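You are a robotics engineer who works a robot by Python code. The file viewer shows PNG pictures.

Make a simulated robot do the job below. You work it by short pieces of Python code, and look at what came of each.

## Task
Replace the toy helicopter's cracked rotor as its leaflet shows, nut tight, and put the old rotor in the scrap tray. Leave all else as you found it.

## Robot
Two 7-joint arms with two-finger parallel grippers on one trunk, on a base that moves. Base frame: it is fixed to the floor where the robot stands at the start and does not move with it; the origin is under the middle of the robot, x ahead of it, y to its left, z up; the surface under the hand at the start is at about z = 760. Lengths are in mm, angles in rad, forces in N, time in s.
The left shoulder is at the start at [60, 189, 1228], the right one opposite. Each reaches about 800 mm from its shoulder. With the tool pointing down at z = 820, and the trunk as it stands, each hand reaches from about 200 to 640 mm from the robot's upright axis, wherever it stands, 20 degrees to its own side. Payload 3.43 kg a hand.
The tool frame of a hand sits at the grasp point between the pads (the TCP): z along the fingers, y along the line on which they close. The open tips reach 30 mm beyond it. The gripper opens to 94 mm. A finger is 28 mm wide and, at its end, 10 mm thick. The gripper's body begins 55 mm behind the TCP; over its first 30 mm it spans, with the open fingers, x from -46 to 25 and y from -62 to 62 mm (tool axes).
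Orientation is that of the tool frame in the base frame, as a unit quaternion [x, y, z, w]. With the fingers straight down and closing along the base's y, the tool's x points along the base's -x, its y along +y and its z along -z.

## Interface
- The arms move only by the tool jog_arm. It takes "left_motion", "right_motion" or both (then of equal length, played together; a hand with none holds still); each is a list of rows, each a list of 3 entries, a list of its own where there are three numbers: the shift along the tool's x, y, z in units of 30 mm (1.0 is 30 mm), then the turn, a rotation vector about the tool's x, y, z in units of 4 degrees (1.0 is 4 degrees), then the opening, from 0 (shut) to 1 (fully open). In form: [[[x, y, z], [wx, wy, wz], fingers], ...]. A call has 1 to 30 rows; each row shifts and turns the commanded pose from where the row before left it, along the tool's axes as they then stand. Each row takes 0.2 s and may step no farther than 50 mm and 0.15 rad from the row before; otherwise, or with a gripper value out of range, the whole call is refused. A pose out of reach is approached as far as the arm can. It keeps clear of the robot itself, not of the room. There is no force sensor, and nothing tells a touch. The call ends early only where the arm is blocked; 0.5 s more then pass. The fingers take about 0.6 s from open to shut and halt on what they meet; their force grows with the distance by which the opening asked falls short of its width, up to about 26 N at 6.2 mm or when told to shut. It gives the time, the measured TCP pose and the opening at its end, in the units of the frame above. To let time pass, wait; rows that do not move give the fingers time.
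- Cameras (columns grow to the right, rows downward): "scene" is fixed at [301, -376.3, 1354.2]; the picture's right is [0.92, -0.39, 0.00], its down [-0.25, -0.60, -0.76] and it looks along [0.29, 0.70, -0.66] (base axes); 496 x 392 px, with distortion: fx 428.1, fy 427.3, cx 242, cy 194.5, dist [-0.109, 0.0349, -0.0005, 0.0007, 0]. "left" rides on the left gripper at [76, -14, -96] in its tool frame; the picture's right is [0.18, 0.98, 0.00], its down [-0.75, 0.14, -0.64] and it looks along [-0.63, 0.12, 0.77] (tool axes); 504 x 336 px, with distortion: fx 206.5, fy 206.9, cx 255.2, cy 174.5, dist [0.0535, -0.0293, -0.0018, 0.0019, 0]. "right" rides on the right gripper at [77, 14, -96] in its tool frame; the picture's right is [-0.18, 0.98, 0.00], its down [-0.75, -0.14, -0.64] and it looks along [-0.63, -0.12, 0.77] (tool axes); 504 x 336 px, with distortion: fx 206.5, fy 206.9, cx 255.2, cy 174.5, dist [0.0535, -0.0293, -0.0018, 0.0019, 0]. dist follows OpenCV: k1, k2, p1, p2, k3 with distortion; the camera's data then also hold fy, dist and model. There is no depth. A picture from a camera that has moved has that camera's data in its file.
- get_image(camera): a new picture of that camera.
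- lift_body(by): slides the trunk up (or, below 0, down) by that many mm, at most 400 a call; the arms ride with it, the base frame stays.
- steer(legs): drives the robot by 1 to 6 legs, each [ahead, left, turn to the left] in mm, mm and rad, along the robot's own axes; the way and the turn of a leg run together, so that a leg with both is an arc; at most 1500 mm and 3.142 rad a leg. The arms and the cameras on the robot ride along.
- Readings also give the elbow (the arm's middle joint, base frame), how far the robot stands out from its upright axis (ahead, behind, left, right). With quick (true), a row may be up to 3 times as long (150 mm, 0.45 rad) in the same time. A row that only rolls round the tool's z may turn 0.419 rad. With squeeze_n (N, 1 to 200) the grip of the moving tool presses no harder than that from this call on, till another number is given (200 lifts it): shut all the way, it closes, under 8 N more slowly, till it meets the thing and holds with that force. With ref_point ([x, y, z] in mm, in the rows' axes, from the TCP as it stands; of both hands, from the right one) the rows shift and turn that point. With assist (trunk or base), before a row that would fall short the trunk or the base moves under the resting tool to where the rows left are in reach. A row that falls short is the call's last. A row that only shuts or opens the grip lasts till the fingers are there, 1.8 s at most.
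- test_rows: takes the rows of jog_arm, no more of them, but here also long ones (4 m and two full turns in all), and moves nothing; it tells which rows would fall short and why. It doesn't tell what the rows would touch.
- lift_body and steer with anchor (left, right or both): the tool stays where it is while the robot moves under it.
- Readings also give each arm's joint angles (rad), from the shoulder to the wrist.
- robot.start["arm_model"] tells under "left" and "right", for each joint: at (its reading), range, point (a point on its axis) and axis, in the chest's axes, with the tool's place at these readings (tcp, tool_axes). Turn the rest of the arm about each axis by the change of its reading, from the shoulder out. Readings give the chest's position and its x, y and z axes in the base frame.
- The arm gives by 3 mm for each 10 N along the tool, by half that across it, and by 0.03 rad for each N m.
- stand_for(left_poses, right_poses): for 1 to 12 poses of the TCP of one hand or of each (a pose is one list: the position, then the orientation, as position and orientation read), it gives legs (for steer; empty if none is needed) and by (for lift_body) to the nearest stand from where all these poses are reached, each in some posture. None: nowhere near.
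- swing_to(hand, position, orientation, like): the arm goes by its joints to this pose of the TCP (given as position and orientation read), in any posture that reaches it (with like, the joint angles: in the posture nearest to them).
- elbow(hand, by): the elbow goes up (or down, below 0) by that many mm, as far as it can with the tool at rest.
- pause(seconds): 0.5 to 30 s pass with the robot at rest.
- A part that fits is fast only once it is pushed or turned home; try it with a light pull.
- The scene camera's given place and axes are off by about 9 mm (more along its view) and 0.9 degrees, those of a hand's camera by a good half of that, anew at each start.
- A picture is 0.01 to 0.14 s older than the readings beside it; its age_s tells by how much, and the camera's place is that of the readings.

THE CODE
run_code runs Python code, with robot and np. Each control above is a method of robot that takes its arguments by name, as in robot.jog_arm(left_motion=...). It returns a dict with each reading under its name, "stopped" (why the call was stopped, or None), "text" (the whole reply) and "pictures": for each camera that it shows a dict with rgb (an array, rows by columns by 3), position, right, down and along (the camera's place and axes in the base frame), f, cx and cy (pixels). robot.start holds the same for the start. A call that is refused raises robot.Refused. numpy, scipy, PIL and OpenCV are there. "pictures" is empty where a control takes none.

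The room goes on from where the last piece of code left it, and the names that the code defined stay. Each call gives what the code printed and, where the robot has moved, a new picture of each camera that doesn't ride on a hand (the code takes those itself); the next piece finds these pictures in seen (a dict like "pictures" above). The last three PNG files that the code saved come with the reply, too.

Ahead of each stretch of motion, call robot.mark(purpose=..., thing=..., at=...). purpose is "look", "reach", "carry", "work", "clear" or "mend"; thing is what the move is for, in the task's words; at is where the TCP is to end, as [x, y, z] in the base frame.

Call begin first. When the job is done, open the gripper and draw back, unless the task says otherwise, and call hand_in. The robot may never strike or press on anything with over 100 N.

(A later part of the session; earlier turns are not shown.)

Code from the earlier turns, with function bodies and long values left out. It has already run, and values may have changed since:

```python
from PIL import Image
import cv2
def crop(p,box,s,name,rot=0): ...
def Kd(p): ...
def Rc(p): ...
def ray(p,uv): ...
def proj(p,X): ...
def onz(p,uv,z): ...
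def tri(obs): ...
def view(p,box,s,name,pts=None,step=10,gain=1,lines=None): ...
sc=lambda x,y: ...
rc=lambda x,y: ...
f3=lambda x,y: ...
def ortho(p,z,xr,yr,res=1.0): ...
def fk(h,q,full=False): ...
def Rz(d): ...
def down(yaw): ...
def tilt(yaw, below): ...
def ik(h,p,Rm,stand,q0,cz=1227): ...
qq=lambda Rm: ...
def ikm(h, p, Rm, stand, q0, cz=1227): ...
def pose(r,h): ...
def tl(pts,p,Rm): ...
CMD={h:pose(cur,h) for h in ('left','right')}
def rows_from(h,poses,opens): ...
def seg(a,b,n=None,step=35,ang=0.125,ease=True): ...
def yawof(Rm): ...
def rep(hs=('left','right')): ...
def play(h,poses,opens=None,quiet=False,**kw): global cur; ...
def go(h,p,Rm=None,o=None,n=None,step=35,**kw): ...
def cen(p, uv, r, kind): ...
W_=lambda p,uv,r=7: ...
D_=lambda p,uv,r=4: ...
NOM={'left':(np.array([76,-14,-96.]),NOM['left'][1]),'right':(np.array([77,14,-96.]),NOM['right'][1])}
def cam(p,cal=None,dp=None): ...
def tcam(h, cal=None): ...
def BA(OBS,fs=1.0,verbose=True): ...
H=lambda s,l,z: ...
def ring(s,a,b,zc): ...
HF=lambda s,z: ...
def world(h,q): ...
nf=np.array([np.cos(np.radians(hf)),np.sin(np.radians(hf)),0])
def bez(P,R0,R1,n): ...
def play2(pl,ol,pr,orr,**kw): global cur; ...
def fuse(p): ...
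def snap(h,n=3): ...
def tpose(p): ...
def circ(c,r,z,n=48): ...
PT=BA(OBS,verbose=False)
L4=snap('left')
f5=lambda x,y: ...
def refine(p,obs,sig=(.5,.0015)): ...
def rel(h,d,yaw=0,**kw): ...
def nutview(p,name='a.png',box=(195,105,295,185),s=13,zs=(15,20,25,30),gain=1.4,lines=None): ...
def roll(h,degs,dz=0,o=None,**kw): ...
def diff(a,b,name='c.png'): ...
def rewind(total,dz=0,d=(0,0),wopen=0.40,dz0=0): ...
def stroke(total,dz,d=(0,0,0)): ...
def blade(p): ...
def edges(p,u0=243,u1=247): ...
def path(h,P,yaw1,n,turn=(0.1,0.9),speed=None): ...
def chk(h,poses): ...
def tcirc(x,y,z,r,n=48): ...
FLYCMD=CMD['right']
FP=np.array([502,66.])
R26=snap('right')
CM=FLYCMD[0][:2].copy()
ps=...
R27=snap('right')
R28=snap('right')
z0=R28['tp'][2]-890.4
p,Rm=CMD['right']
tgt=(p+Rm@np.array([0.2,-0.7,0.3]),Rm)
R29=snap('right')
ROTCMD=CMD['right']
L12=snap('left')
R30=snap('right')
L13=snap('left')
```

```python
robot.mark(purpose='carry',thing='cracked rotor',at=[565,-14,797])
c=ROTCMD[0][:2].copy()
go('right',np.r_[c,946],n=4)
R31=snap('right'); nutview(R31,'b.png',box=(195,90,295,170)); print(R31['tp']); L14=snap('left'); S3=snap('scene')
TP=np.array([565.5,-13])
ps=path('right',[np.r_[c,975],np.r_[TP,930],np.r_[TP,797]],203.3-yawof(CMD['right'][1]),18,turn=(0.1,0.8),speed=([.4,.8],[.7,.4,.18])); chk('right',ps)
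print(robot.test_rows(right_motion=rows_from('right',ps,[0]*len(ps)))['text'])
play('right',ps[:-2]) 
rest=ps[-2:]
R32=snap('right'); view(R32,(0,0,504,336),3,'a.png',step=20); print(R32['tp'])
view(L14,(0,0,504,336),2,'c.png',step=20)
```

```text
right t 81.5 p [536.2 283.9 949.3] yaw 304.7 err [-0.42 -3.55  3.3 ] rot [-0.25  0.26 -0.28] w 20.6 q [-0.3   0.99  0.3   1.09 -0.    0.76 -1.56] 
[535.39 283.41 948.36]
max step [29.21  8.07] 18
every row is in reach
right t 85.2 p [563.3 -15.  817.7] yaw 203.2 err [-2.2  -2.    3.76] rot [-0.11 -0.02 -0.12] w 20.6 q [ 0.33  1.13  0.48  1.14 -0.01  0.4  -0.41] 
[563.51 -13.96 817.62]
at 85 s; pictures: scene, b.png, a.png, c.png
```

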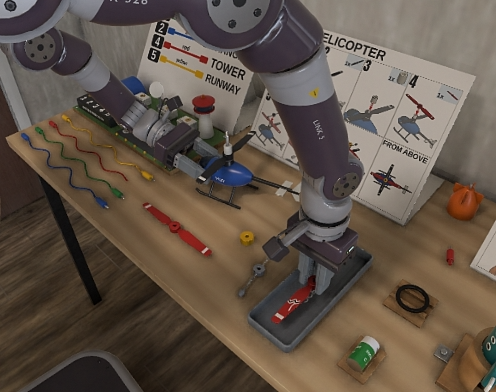

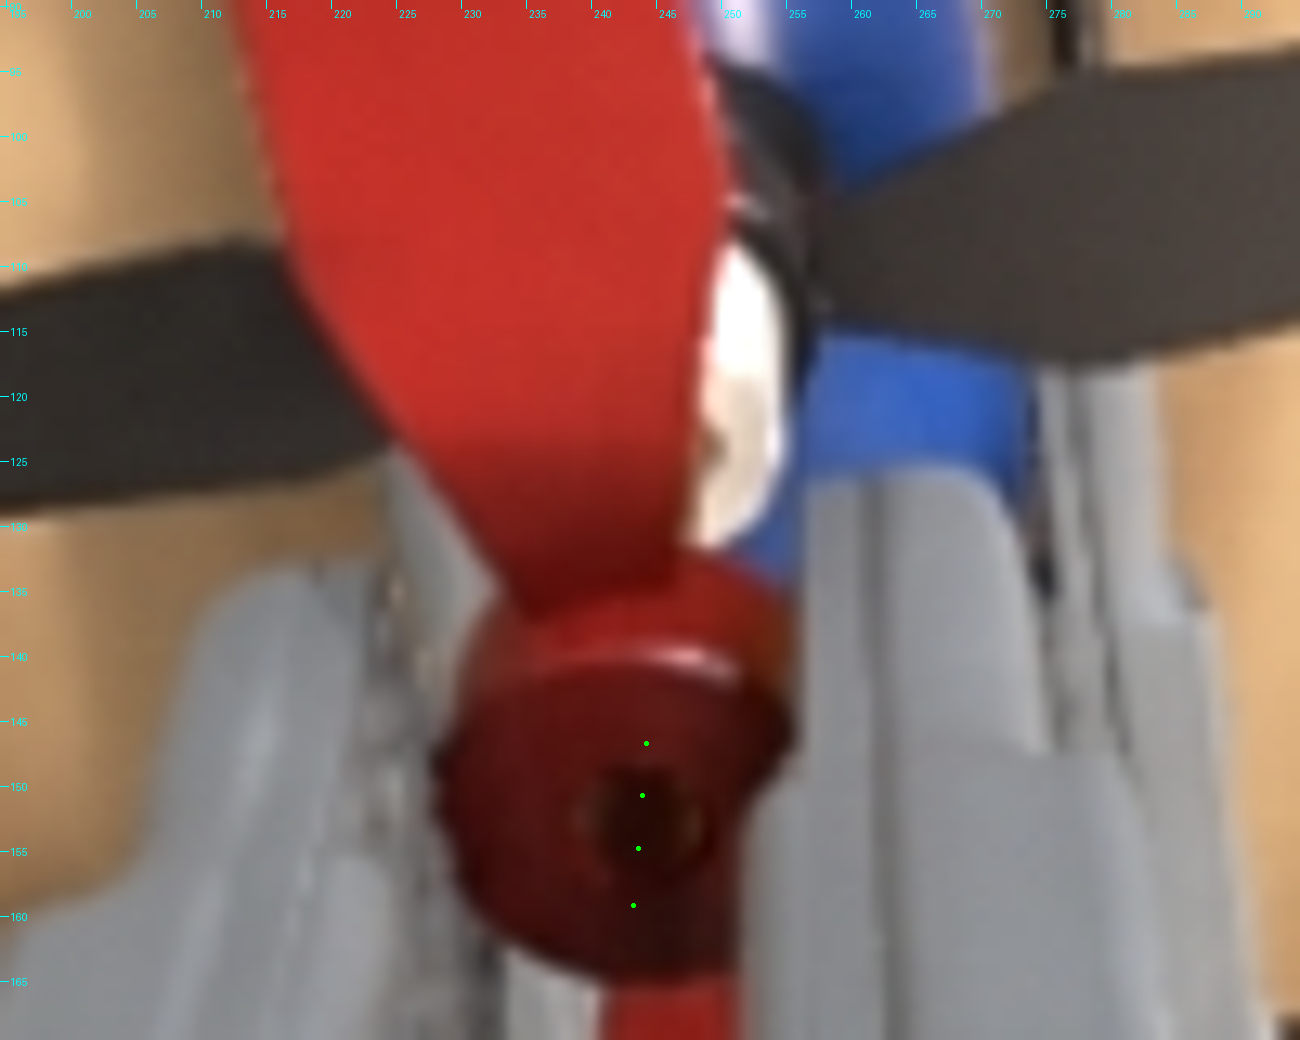

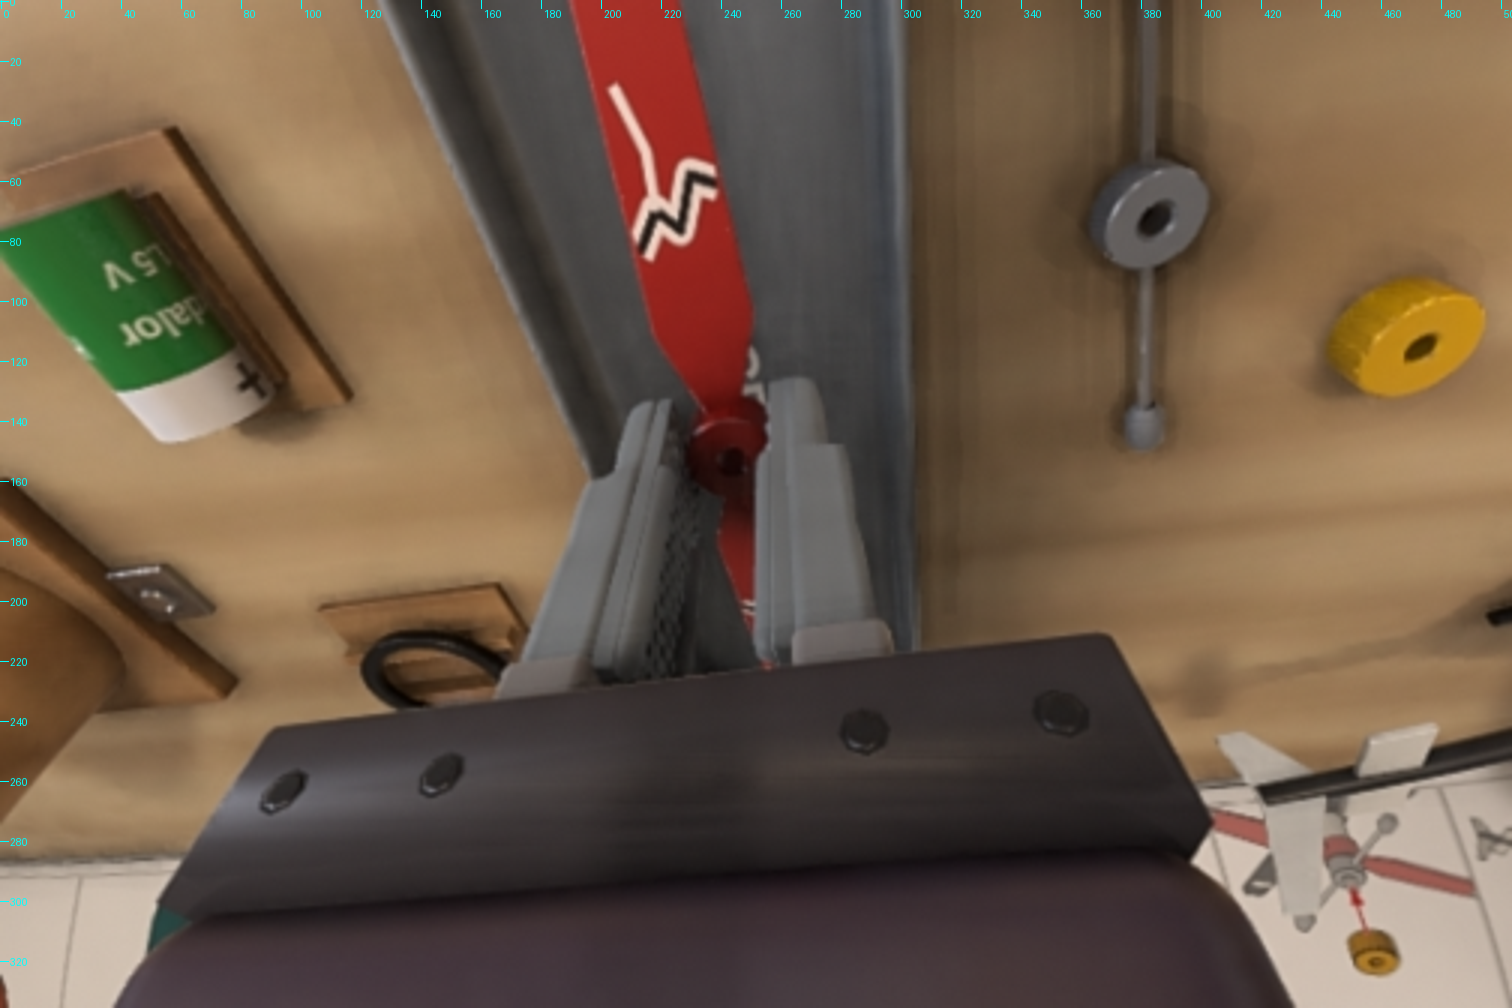

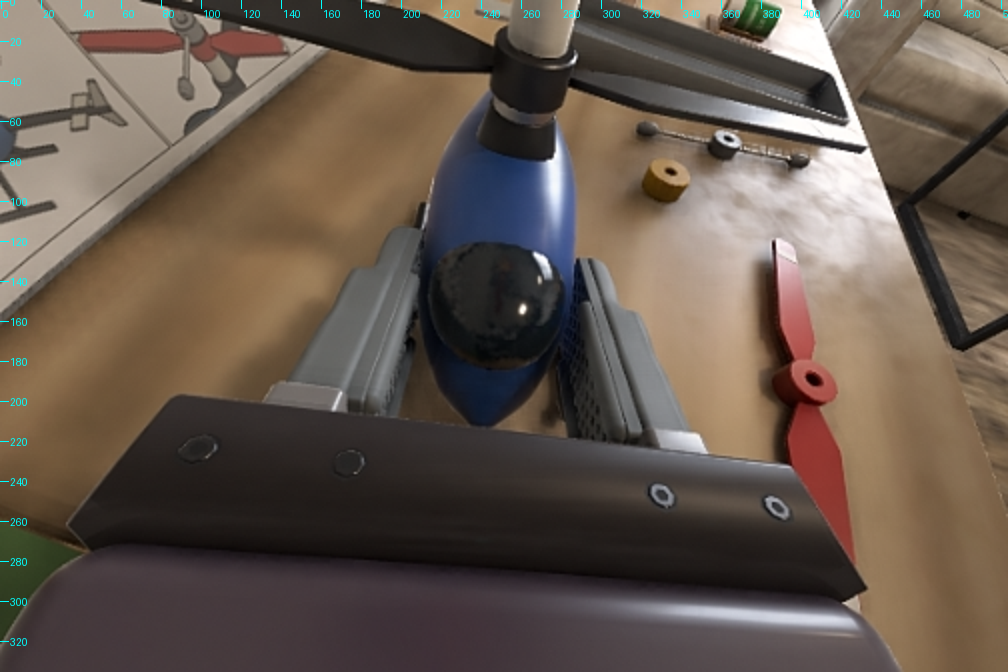

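```python
tgt=np.r_[TP,793.3]
p,Rm=CMD['right']
play('right',[(np.r_[TP,802],Rm),(np.r_[TP,796],Rm),(tgt,Rm),(tgt,Rm)],[0,0,0,0.38])
R33=snap('right'); nutview(R33,'b.png'); print(R33['tp'])
robot.mark(purpose='reach',thing='new rotor',at=[397.5,224,816])
SP=PT['sp'][:2]+np.array([0.4,1.5]); print(SP)
ps=path('right',[np.r_[TP,875],np.r_[SP-[8,3],875],np.r_[SP,816]],292.4-yawof(CMD['right'][1]),16,turn=(0.12,0.88),speed=([.4,.8],[.7,.45,.25])); chk('right',ps)
print(robot.test_rows(right_motion=rows_from('right',ps,[0]*len(ps)))['text'])
play('right',ps+[ps[-1]],0.40)
R34=snap('right'); z0=R34['tp'][2]-769.8; print(R34['tp'],z0)
nutview(R34,box=(195,90,295,170),zs=(30,35,40,45,50,55),lines=[tcirc(0,0,z0,10.5),tcirc(0,0,z0,3.6),tcirc(0,0,z0+10,10.5)])
view(R34,(0,0,504,336),3,'c.png',step=20)
```

```text
right t 86.4 p [563.9 -16.7 797.5] yaw 203.3 err [-1.6 -3.7  4.2] rot [-0.14  0.09  0.02] w 35.8 q [ 0.34  1.2   0.46  1.07 -0.    0.4  -0.42] 
[564.4  -16.07 796.96]
[398.18 225.43]
max step [30.38  7.33] 16
every row is in reach
right t 90.1 p [397.7 221.1 818.9] yaw 292.3 err [-0.48 -4.33  2.9 ] rot [ 0.06  0.1  -0.13] w 36.8 q [-0.38  0.93  0.67  1.4   0.01  0.14 -1.27] 
[396.34 221.63 818.31] 48.512026157865535
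at 90 s; pictures: scene, b.png, a.png, c.png
```

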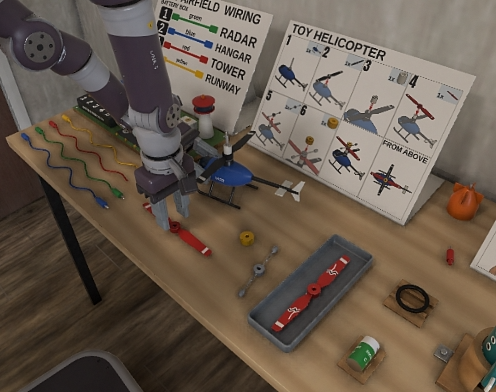

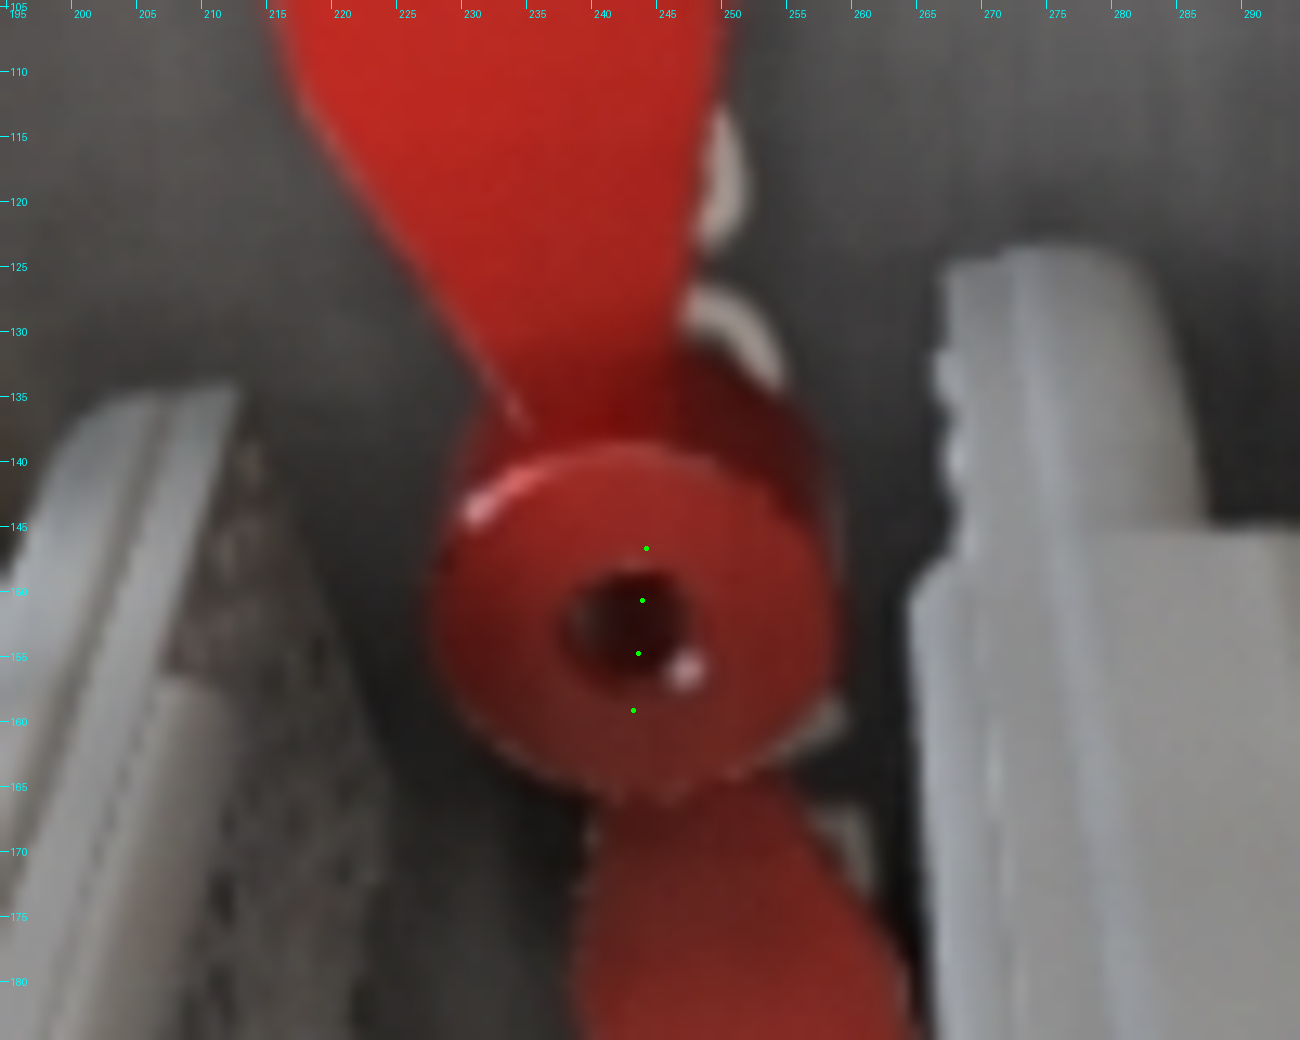

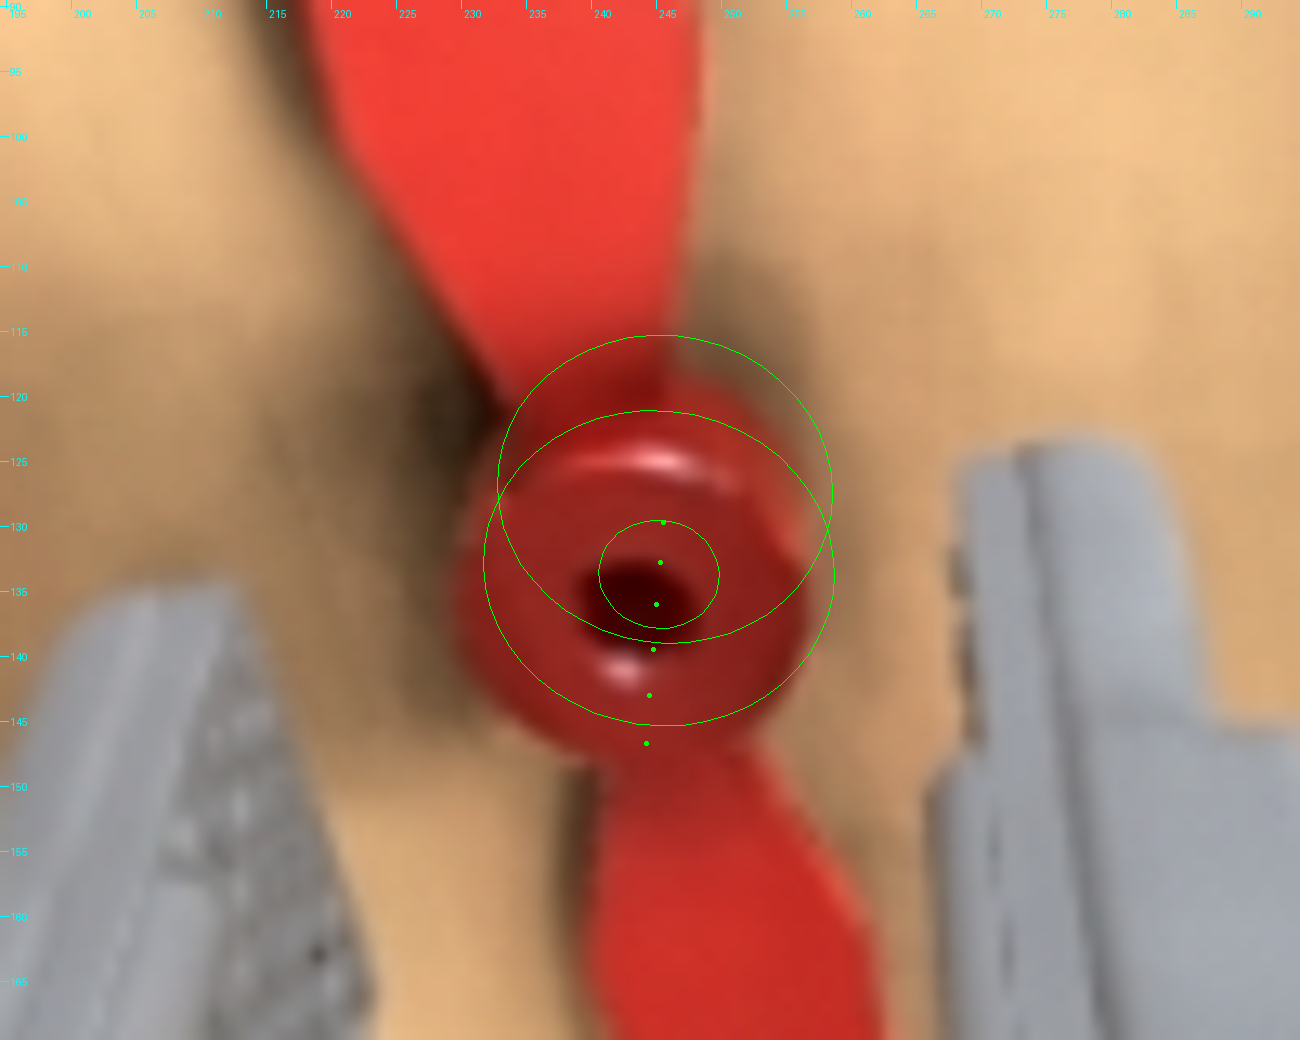

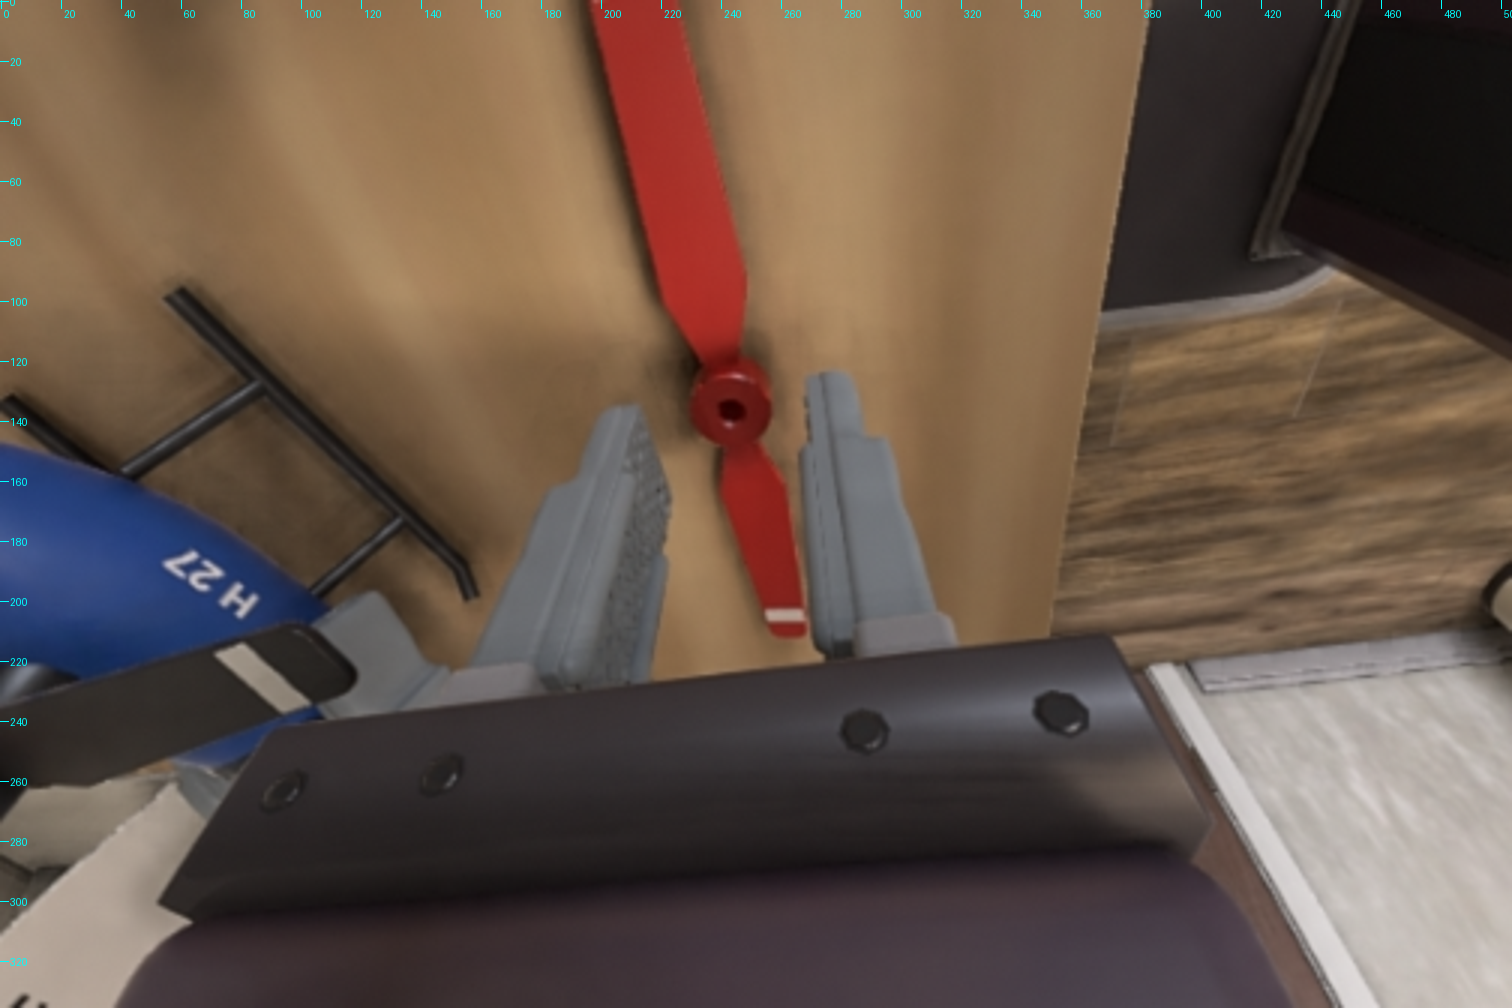

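```python
T=tcam('right')
def tz(uv,z): o,v=ray(T,uv); return o+v*(z-o[2])/v[2]
zt=R34['tp'][2]
print('hub',tz((243.3,136.4),zt-769.8),'stripe',tz(cen(R34,f3(785,615),8,'w'),zt-765.3))
for uv in (f3(357,677),f3(318,628),f3(335,703)): print('black tip',tz(uv,zt-855.5))
print('near blade mid',tz(f3(637,0),zt-765))
print('old rotor hub in grip',tz((243.6,152.6),22.5))
```

```text
hub [-2.01 -1.96 48.51] stripe [-88.25  -1.59  53.01]
black tip [ 10.41 -53.28 -37.19]
black tip [ 21.61 -51.89 -37.19]
black tip [  4.91 -60.63 -37.19]
near blade mid [79.54 -1.6  53.31]
old rotor hub in grip [ 0.1  -0.09 22.5 ]
at 90 s; pictures: none, as the robot has not moved
```

```python
robot.mark(purpose='reach',thing='new rotor',at=[397.5,224,792.3])
rel('right',[-1.5,-1.0,25.0],n=5,o=0.35)
R35=snap('right'); zt=R35['tp'][2]; z0=zt-769.8; print(R35['tp'],z0)
nutview(R35,lines=[tcirc(0,0,z0,10.5),tcirc(0,0,z0,3.6),tcirc(0,0,z0+10,10.5)])
view(R35,(0,0,504,336),3,'c.png',step=20)
```

```text
right t 91.6 p [396.8 226.3 794.1] yaw 292.3 err [-1.73 -0.9   3.1 ] rot [-0.16  0.38 -0.07] w 33.4 q [-0.39  1.02  0.66  1.32  0.01  0.14 -1.27] 
[397.  226.3 793.8] 24.001880581862906
at 92 s; pictures: scene, a.png, c.png
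```

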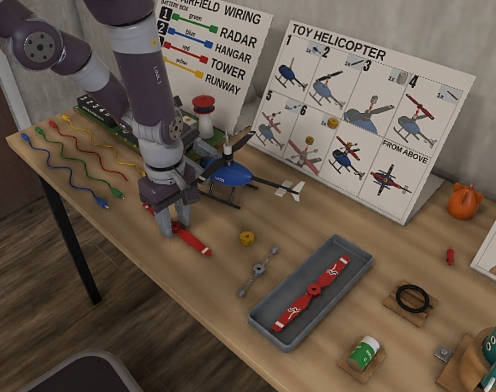

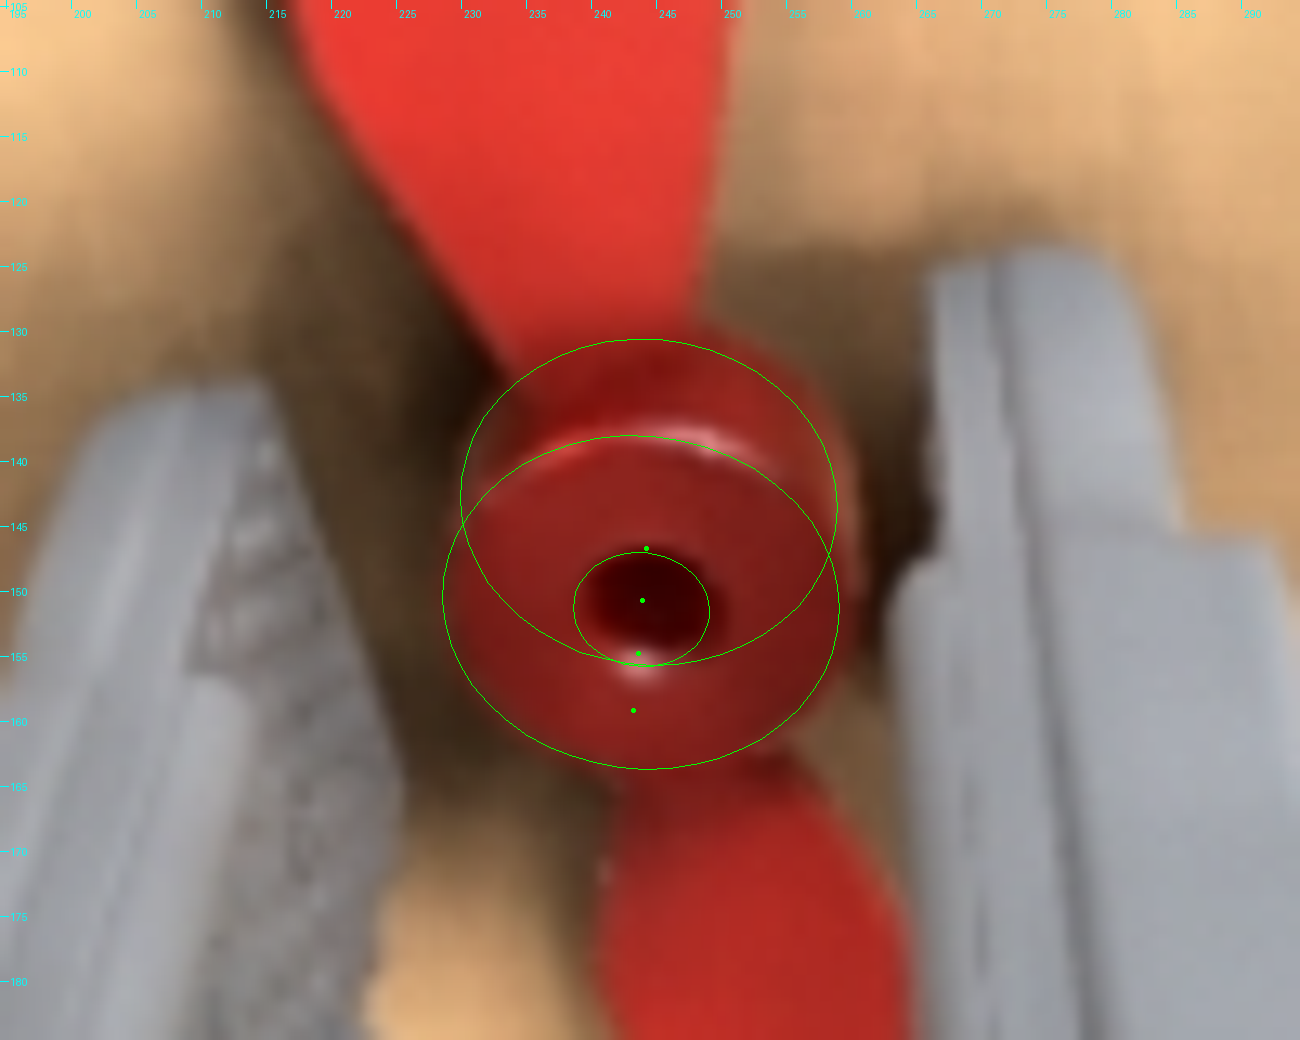

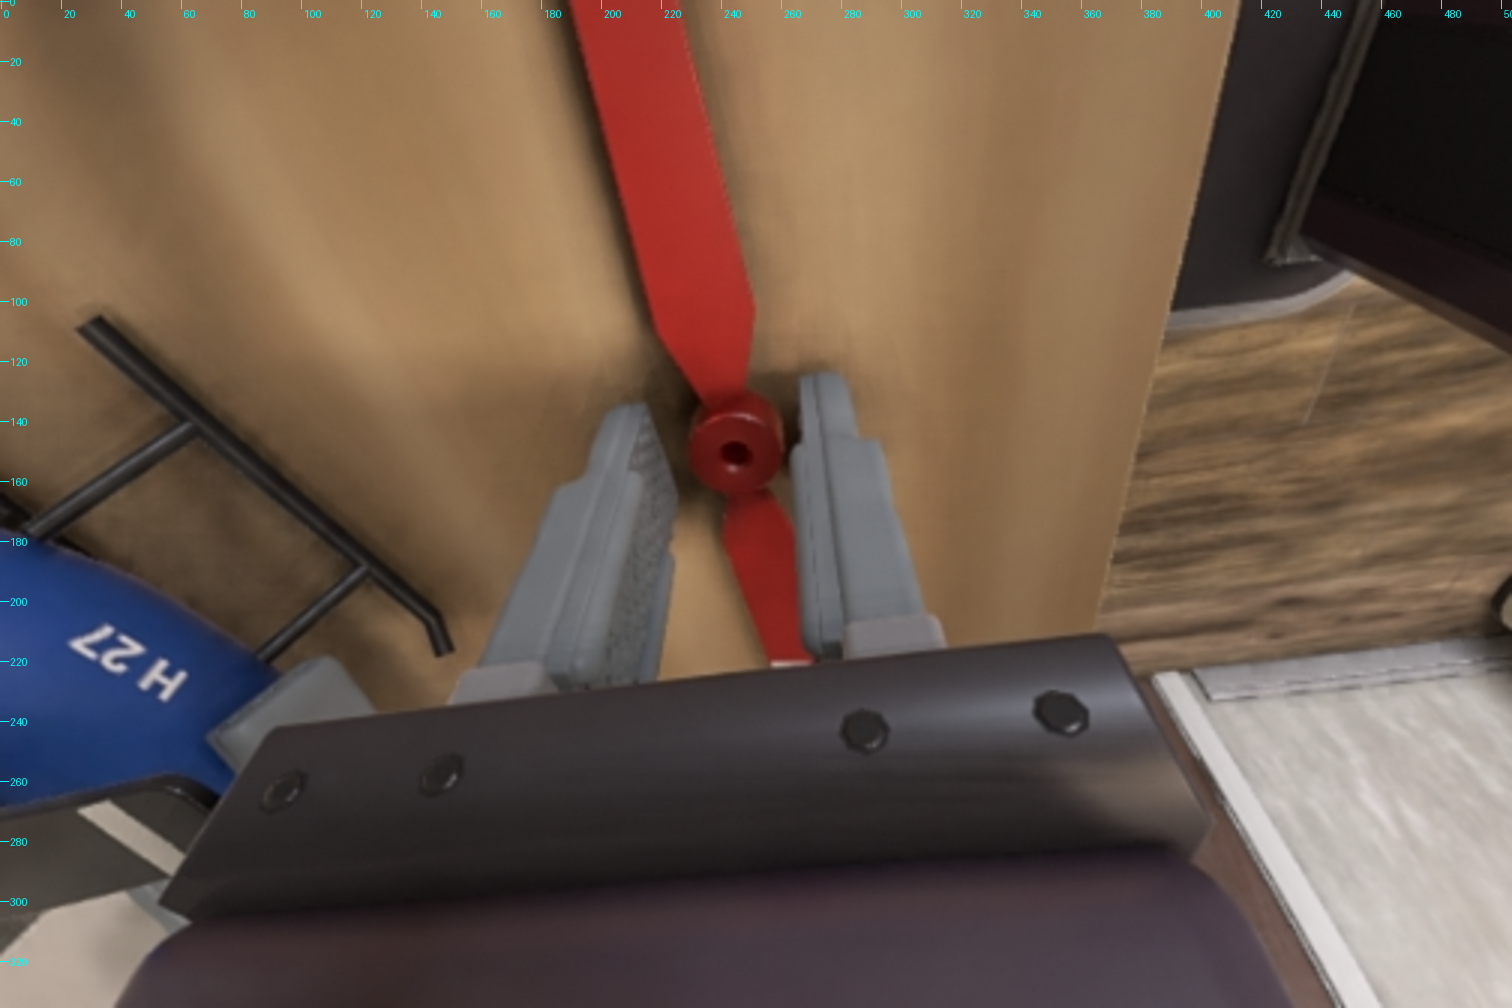

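```python
p,Rm=CMD['right']; tgt=(p+Rm@np.array([0.1,0.6,1.7]),Rm)
play('right',[tgt]*3,[0.31,0.27,0.0])
R36=snap('right'); print(R36['tp'])
def pair(ps,box,s,name,gain=1.5,**kw):
    ims=[]
    for p in ps: view(p,box,s,name,step=5,gain=gain,**kw); ims.append(np.array(Image.open(name)))
    Image.fromarray(np.hstack(ims)).save(name)
pair([R32,R36],(215,110,270,175),14,'a.png',gain=1.8,lines=[tcirc(0,0,22.5,10.5),tcirc(0,0,22.5,3.6)])
def bladew(p,rows=(2,20,100)):
    im=p['rgb'].astype(float); out=[]
    for v in rows:
        c=im[v,175:262]; g=np.clip((c[:,0]-1.0*c[:,1])/(c[:,0]+1),0,1); m=np.clip((g-0.4)/0.25,0,1)
        out.append((round((m*np.arange(175,262)).sum()/m.sum(),2),round(m.sum(),2)))
    return out
print(bladew(R31),bladew(R32),bladew(R36))
```

```text
right t 92.3 p [396.5 226.1 791.4] yaw 292.2 err [-1.51 -0.78  2.1 ] rot [-0.16  0.38 -0.23] w 20.7 q [-0.39  1.03  0.66  1.32  0.02  0.14 -1.27] 
[396.6  225.77 791.02]
[(np.float64(208.43), np.float64(34.95)), (np.float64(212.8), np.float64(35.26)), (np.float64(232.18), np.float64(34.78))] [(np.float64(208.37), np.float64(35.44)), (np.float64(212.7), np.float64(35.54)), (np.float64(232.31), np.float64(35.02))] [(np.float64(205.06), np.float64(37.48)), (np.float64(209.61), np.float64(36.92)), (np.float64(230.61), np.float64(36.37))]
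at 92 s; pictures: scene, a.png
```

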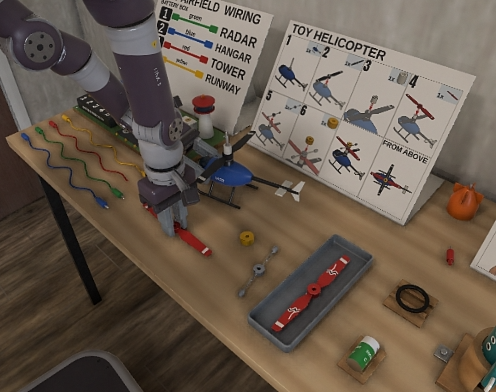

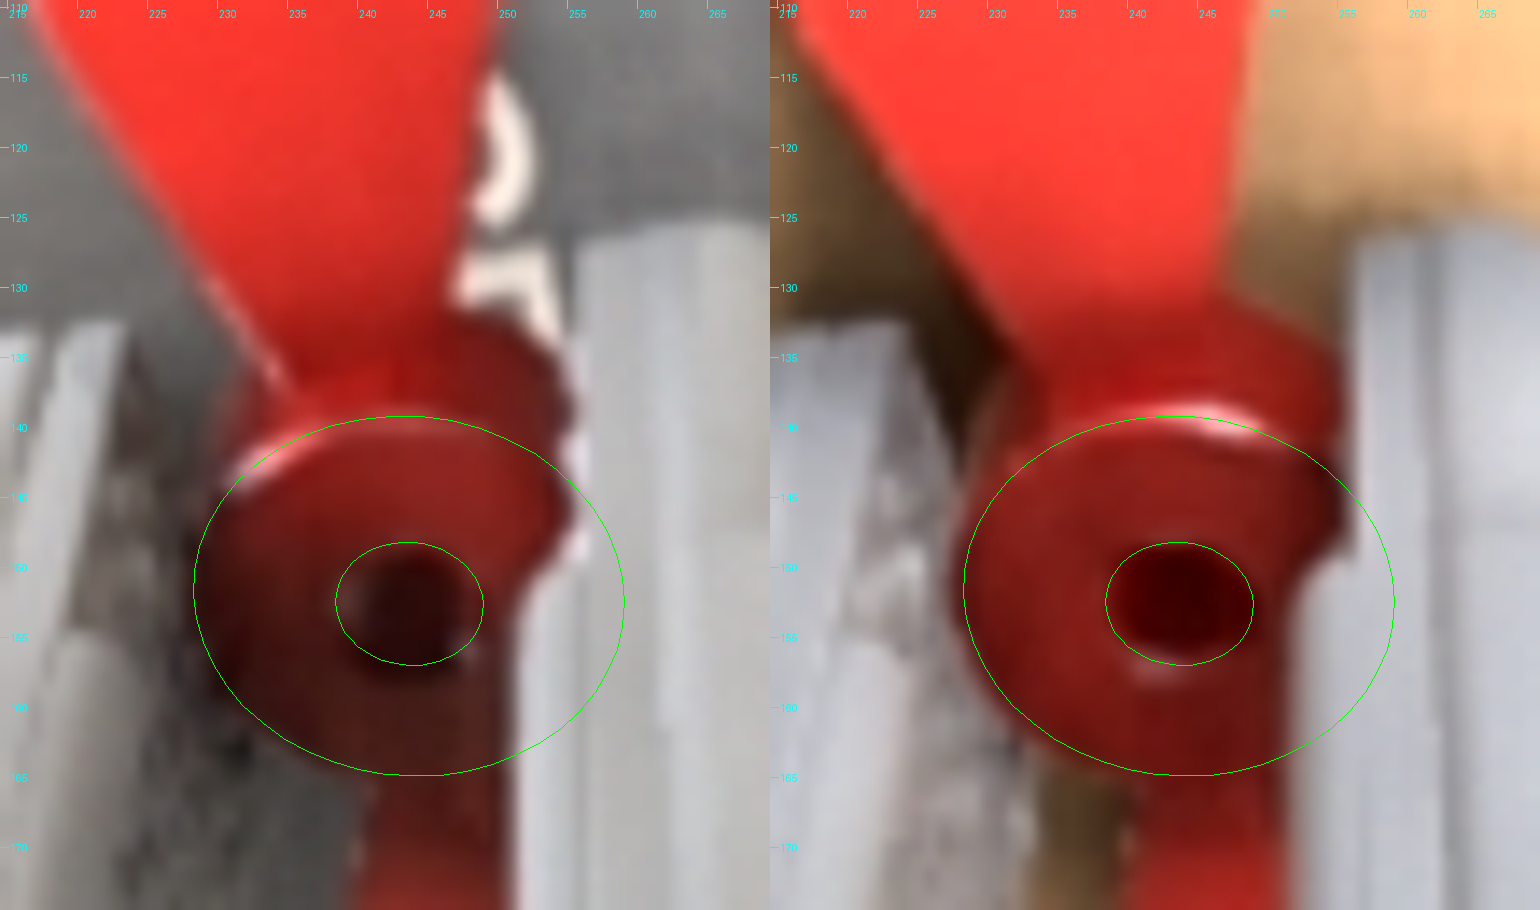

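```python
robot.mark(purpose='carry',thing='new rotor',at=[535.6,285.5,947])
c=ROTCMD[0][:2].copy(); s0=CMD['right'][0][:2].copy()
ld2=np.array([nf[1],-nf[0]])
ps=path('right',[np.r_[s0-[9,4],830],np.r_[s0-[9,4],962],np.r_[c-65*ld2-3*nf[:2],965],np.r_[c,962],np.r_[c,945]],303.7-yawof(CMD['right'][1]),17,turn=(0.3,0.75),speed=([.25,.6],[.7,.45,.3,.15])); chk('right',ps)
for p,_ in ps: print(p.round(1),end=' ')
play('right',ps+[ps[-1]])
R37=snap('right'); print(R37['tp'],R31['tp']); L15=snap('left')
pair([R31,R37],(215,90,280,170),12,'a.png',gain=1.4); diff(R31,R37); diff(L14,L15,'b.png')
```

```text
max step [25.37  1.48] 17
[396.6 226.3 795.5] [393.4 224.8 810.3] [389.6 223.1 835.3] [389.  222.9 860.6] [389.  222.9 886. ] [389.  222.9 911.3] [389.2 222.9 936.7] [399.7 225.6 958.5] [423.6 231.7 963.1] [448.2 238.  963.8] [472.5 245.1 964.5] [495.2 256.3 964.2] [515.7 271.2 963.2] [529.7 282.1 962.4] [536.4 287.3 956.4] [536.6 287.4 948.8] [536.6 287.4 945. ] right t 96.1 p [534.5 285.1 947.8] yaw 303.6 err [-2.12 -2.35  2.8 ] rot [ 0.21  0.15 -0.06] w 20.7 q [-0.3   0.98  0.33  1.09  0.01  0.75 -1.54] 
[534.21 286.14 947.27] [535.39 283.41 948.36]
at 96 s; pictures: scene, a.png, c.png, b.png
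```

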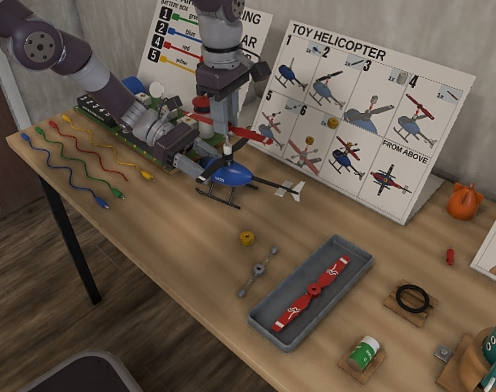

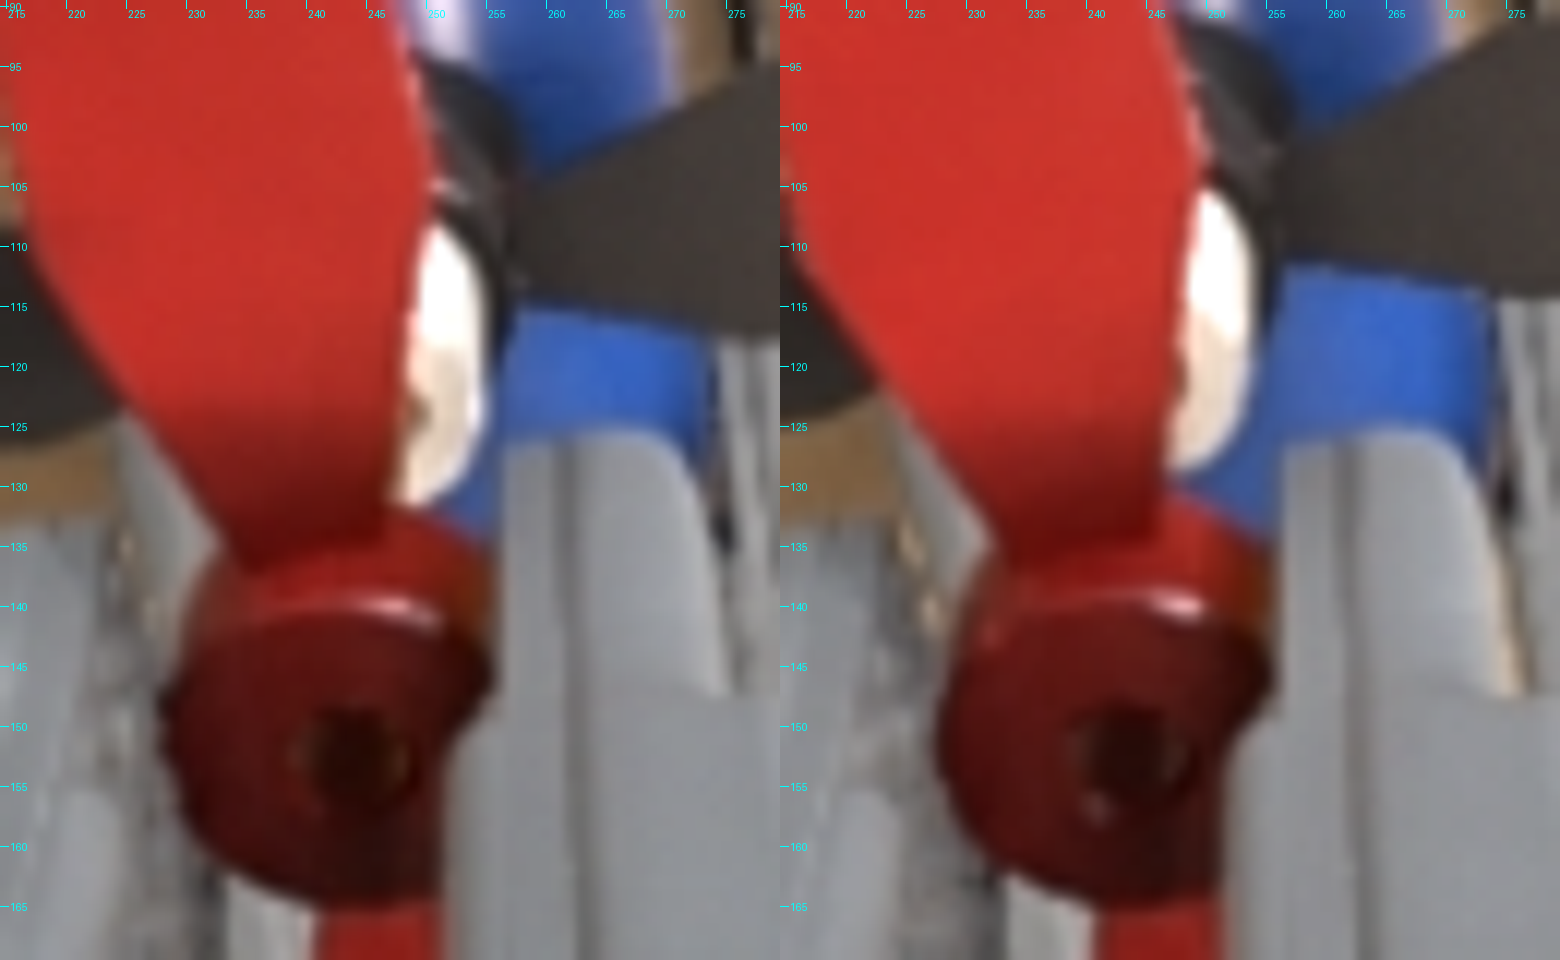

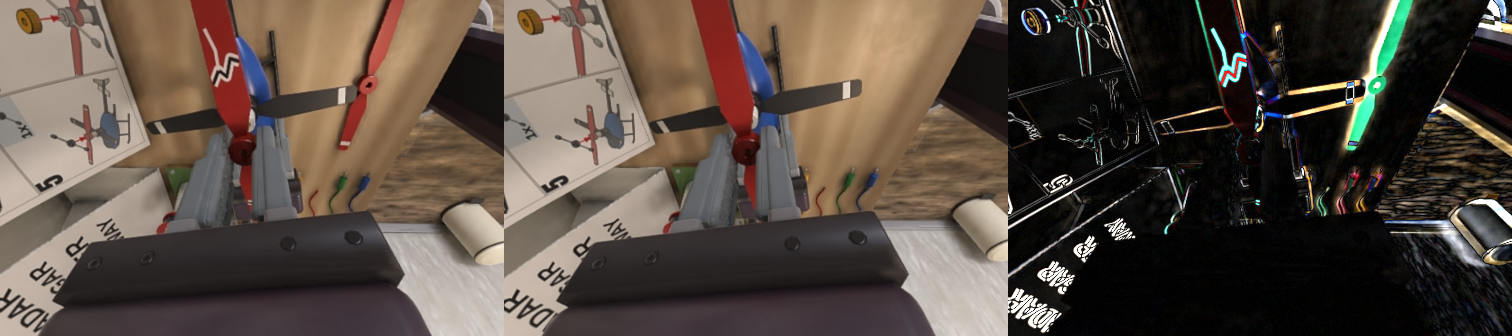

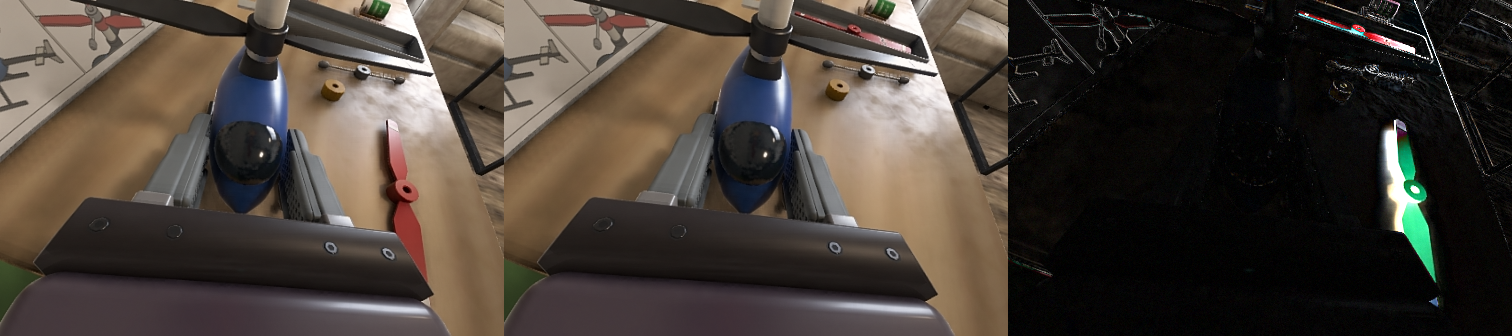

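```python
def stripe(p,uv,r=12):
    im=p['rgb'].astype(float); u,v=uv
    # white stripe on black blade: segment by connected bright patch, then weighted centroid
    u0,v0=int(round(u))-r,int(round(v))-r; pa=im[v0:v0+2*r+1,u0:u0+2*r+1]
    big=cv2.resize(pa[:,:,2],None,fx=6,fy=6,interpolation=cv2.INTER_CUBIC)
    c=big[6*r-12:6*r+18,6*r-12:6*r+18]; hi=np.percentile(c,90)
    th=hi*0.78; n,lab=cv2.connectedComponents((big>th).astype(np.uint8))
    sub=lab[6*r-12:6*r+18,6*r-12:6*r+18]; k=np.bincount(sub[sub>0]).argmax(); yy,xx=np.nonzero(lab==k)
    return (u0+(xx.mean()+.5)/6-.5,v0+(yy.mean()+.5)/6-.5),len(xx)/36
def mast_from_black(p,show=False):
    c=cam(p); g=proj(c,[PT['blkN'],PT['blkF']])
    res=[stripe(p,cen(p,uv,7,'w')) for uv in g]; uv=[r[0] for r in res]
    z=p['tp'][2]-855.5; a,b=tz(uv[0],z),tz(uv[1],z); Ld=np.linalg.norm(a-b)
    z2=(z+95)*LB/Ld-95; a2,b2=tz(uv[0],z2),tz(uv[1],z2)
    print(p['id'],np.round(uv,1).tolist(),[round(r[1]) for r in res],'by z',((a+b)/2).round(2),'L %.2f'%Ld,'by size',((a2+b2)/2).round(2),'ang %.2f'%np.degrees(np.arctan2((a-b)[0],abs((a-b)[1]))),'tilt',(Rc(p)@NOM['right'][1].T).T[:2,2].round(4)*55)
    return (a2+b2)/2
LB=174.0
for p in (R27,R28,R29,R30,R31,R37): mast_from_black(p)
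```

```text
47 [[349.3, 100.5], [150.2, 135.1]] [125, 78] by z [ 1.   -1.9  72.09] L 173.39 by size [ 0.73 -1.98 72.68] ang 0.05 tilt [-0.25  0.29]
48 [[356.6, 109.2], [144.1, 144.7]] [141, 84] by z [ 0.38 -1.47 56.52] L 172.94 by size [-0.1  -1.62 57.45] ang 0.02 tilt [-0.01  0.25]
49 [[357.4, 109.1], [144.8, 144.7]] [140, 84] by z [-0.14 -1.04 57.4 ] L 173.84 by size [-0.21 -1.07 57.54] ang 0.03 tilt [0.08 0.39]
51 [[354.8, 106.2], [148.3, 141.5]] [134, 81] by z [-0.39 -0.7  63.06] L 173.44 by size [-0.63 -0.78 63.57] ang 0.11 tilt [0.04 0.44]
53 [[341.4, 95.3], [160.2, 127.5]] [100, 65] by z [-2.37 -1.63 92.86] L 173.59 by size [-2.56 -1.69 93.31] ang 0.05 tilt [0.06 0.39]
61 [[342.1, 89.8], [158.9, 126.6]] [108, 67] by z [ 1.02 -1.78 91.77] L 173.49 by size [ 0.8  -1.84 92.31] ang 1.26 tilt [-0.33  0.11]
at 96 s; pictures: none, as the robot has not moved
```

```python
robot.mark(purpose='work',thing='new rotor',at=[535.4,285.8,913])
rel('right',[0.5,-0.8,2.2],n=2)
R38=snap('right'); print(R38['tp']); mast_from_black(R38)
```

```text
right t 96.9 p [536.  285.7 945.9] yaw 303.6 err [-1.56 -1.77  3.1 ] rot [ 0.21  0.15 -0.06] w 20.7 q [-0.3   0.99  0.32  1.07  0.01  0.75 -1.54] 
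[536.09 285.29 945.04]
63 [[344.6, 91.9], [160.6, 128.6]] [112, 65] by z [-0.31 -0.1  89.54] L 173.16 by size [-0.69 -0.21 90.44] ang 1.26 tilt [-0.3   0.15]
at 97 s; pictures: scene
```

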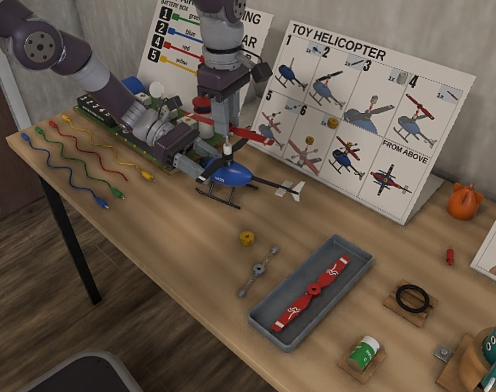

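```python
p,Rm=CMD['right']; p1=p+Rm@np.array([-0.4,0.6,0.5])
play('right',[(p1,Rm),(p1+[0,0,-2],Rm),(p1+[0,0,-4],Rm),(p1+[0,0,-6],Rm)])
R39=snap('right'); print(R39['tp']); mast_from_black(R39); L16=snap('left')
pair([R38,R39],(215,90,280,170),12,'a.png',gain=1.6); diff(L15,L16,'b.png')
```

```text
right t 97.9 p [534.6 286.4 937.4] yaw 303.6 err [-2.24 -1.07  1.1 ] rot [ 0.36  0.2  -0.06] w 20.7 q [-0.3   1.    0.33  1.07  0.01  0.74 -1.54] 
[534.73 286.6  937.18]
64 [[346.8, 94.1], [156.4, 131.5]] [117, 73] by z [ 0.82 -0.78 81.68] L 173.07 by size [ 0.41 -0.91 82.62] ang 1.18 tilt [-0.48  0.12]
at 98 s; pictures: scene, a.png, b.png
```

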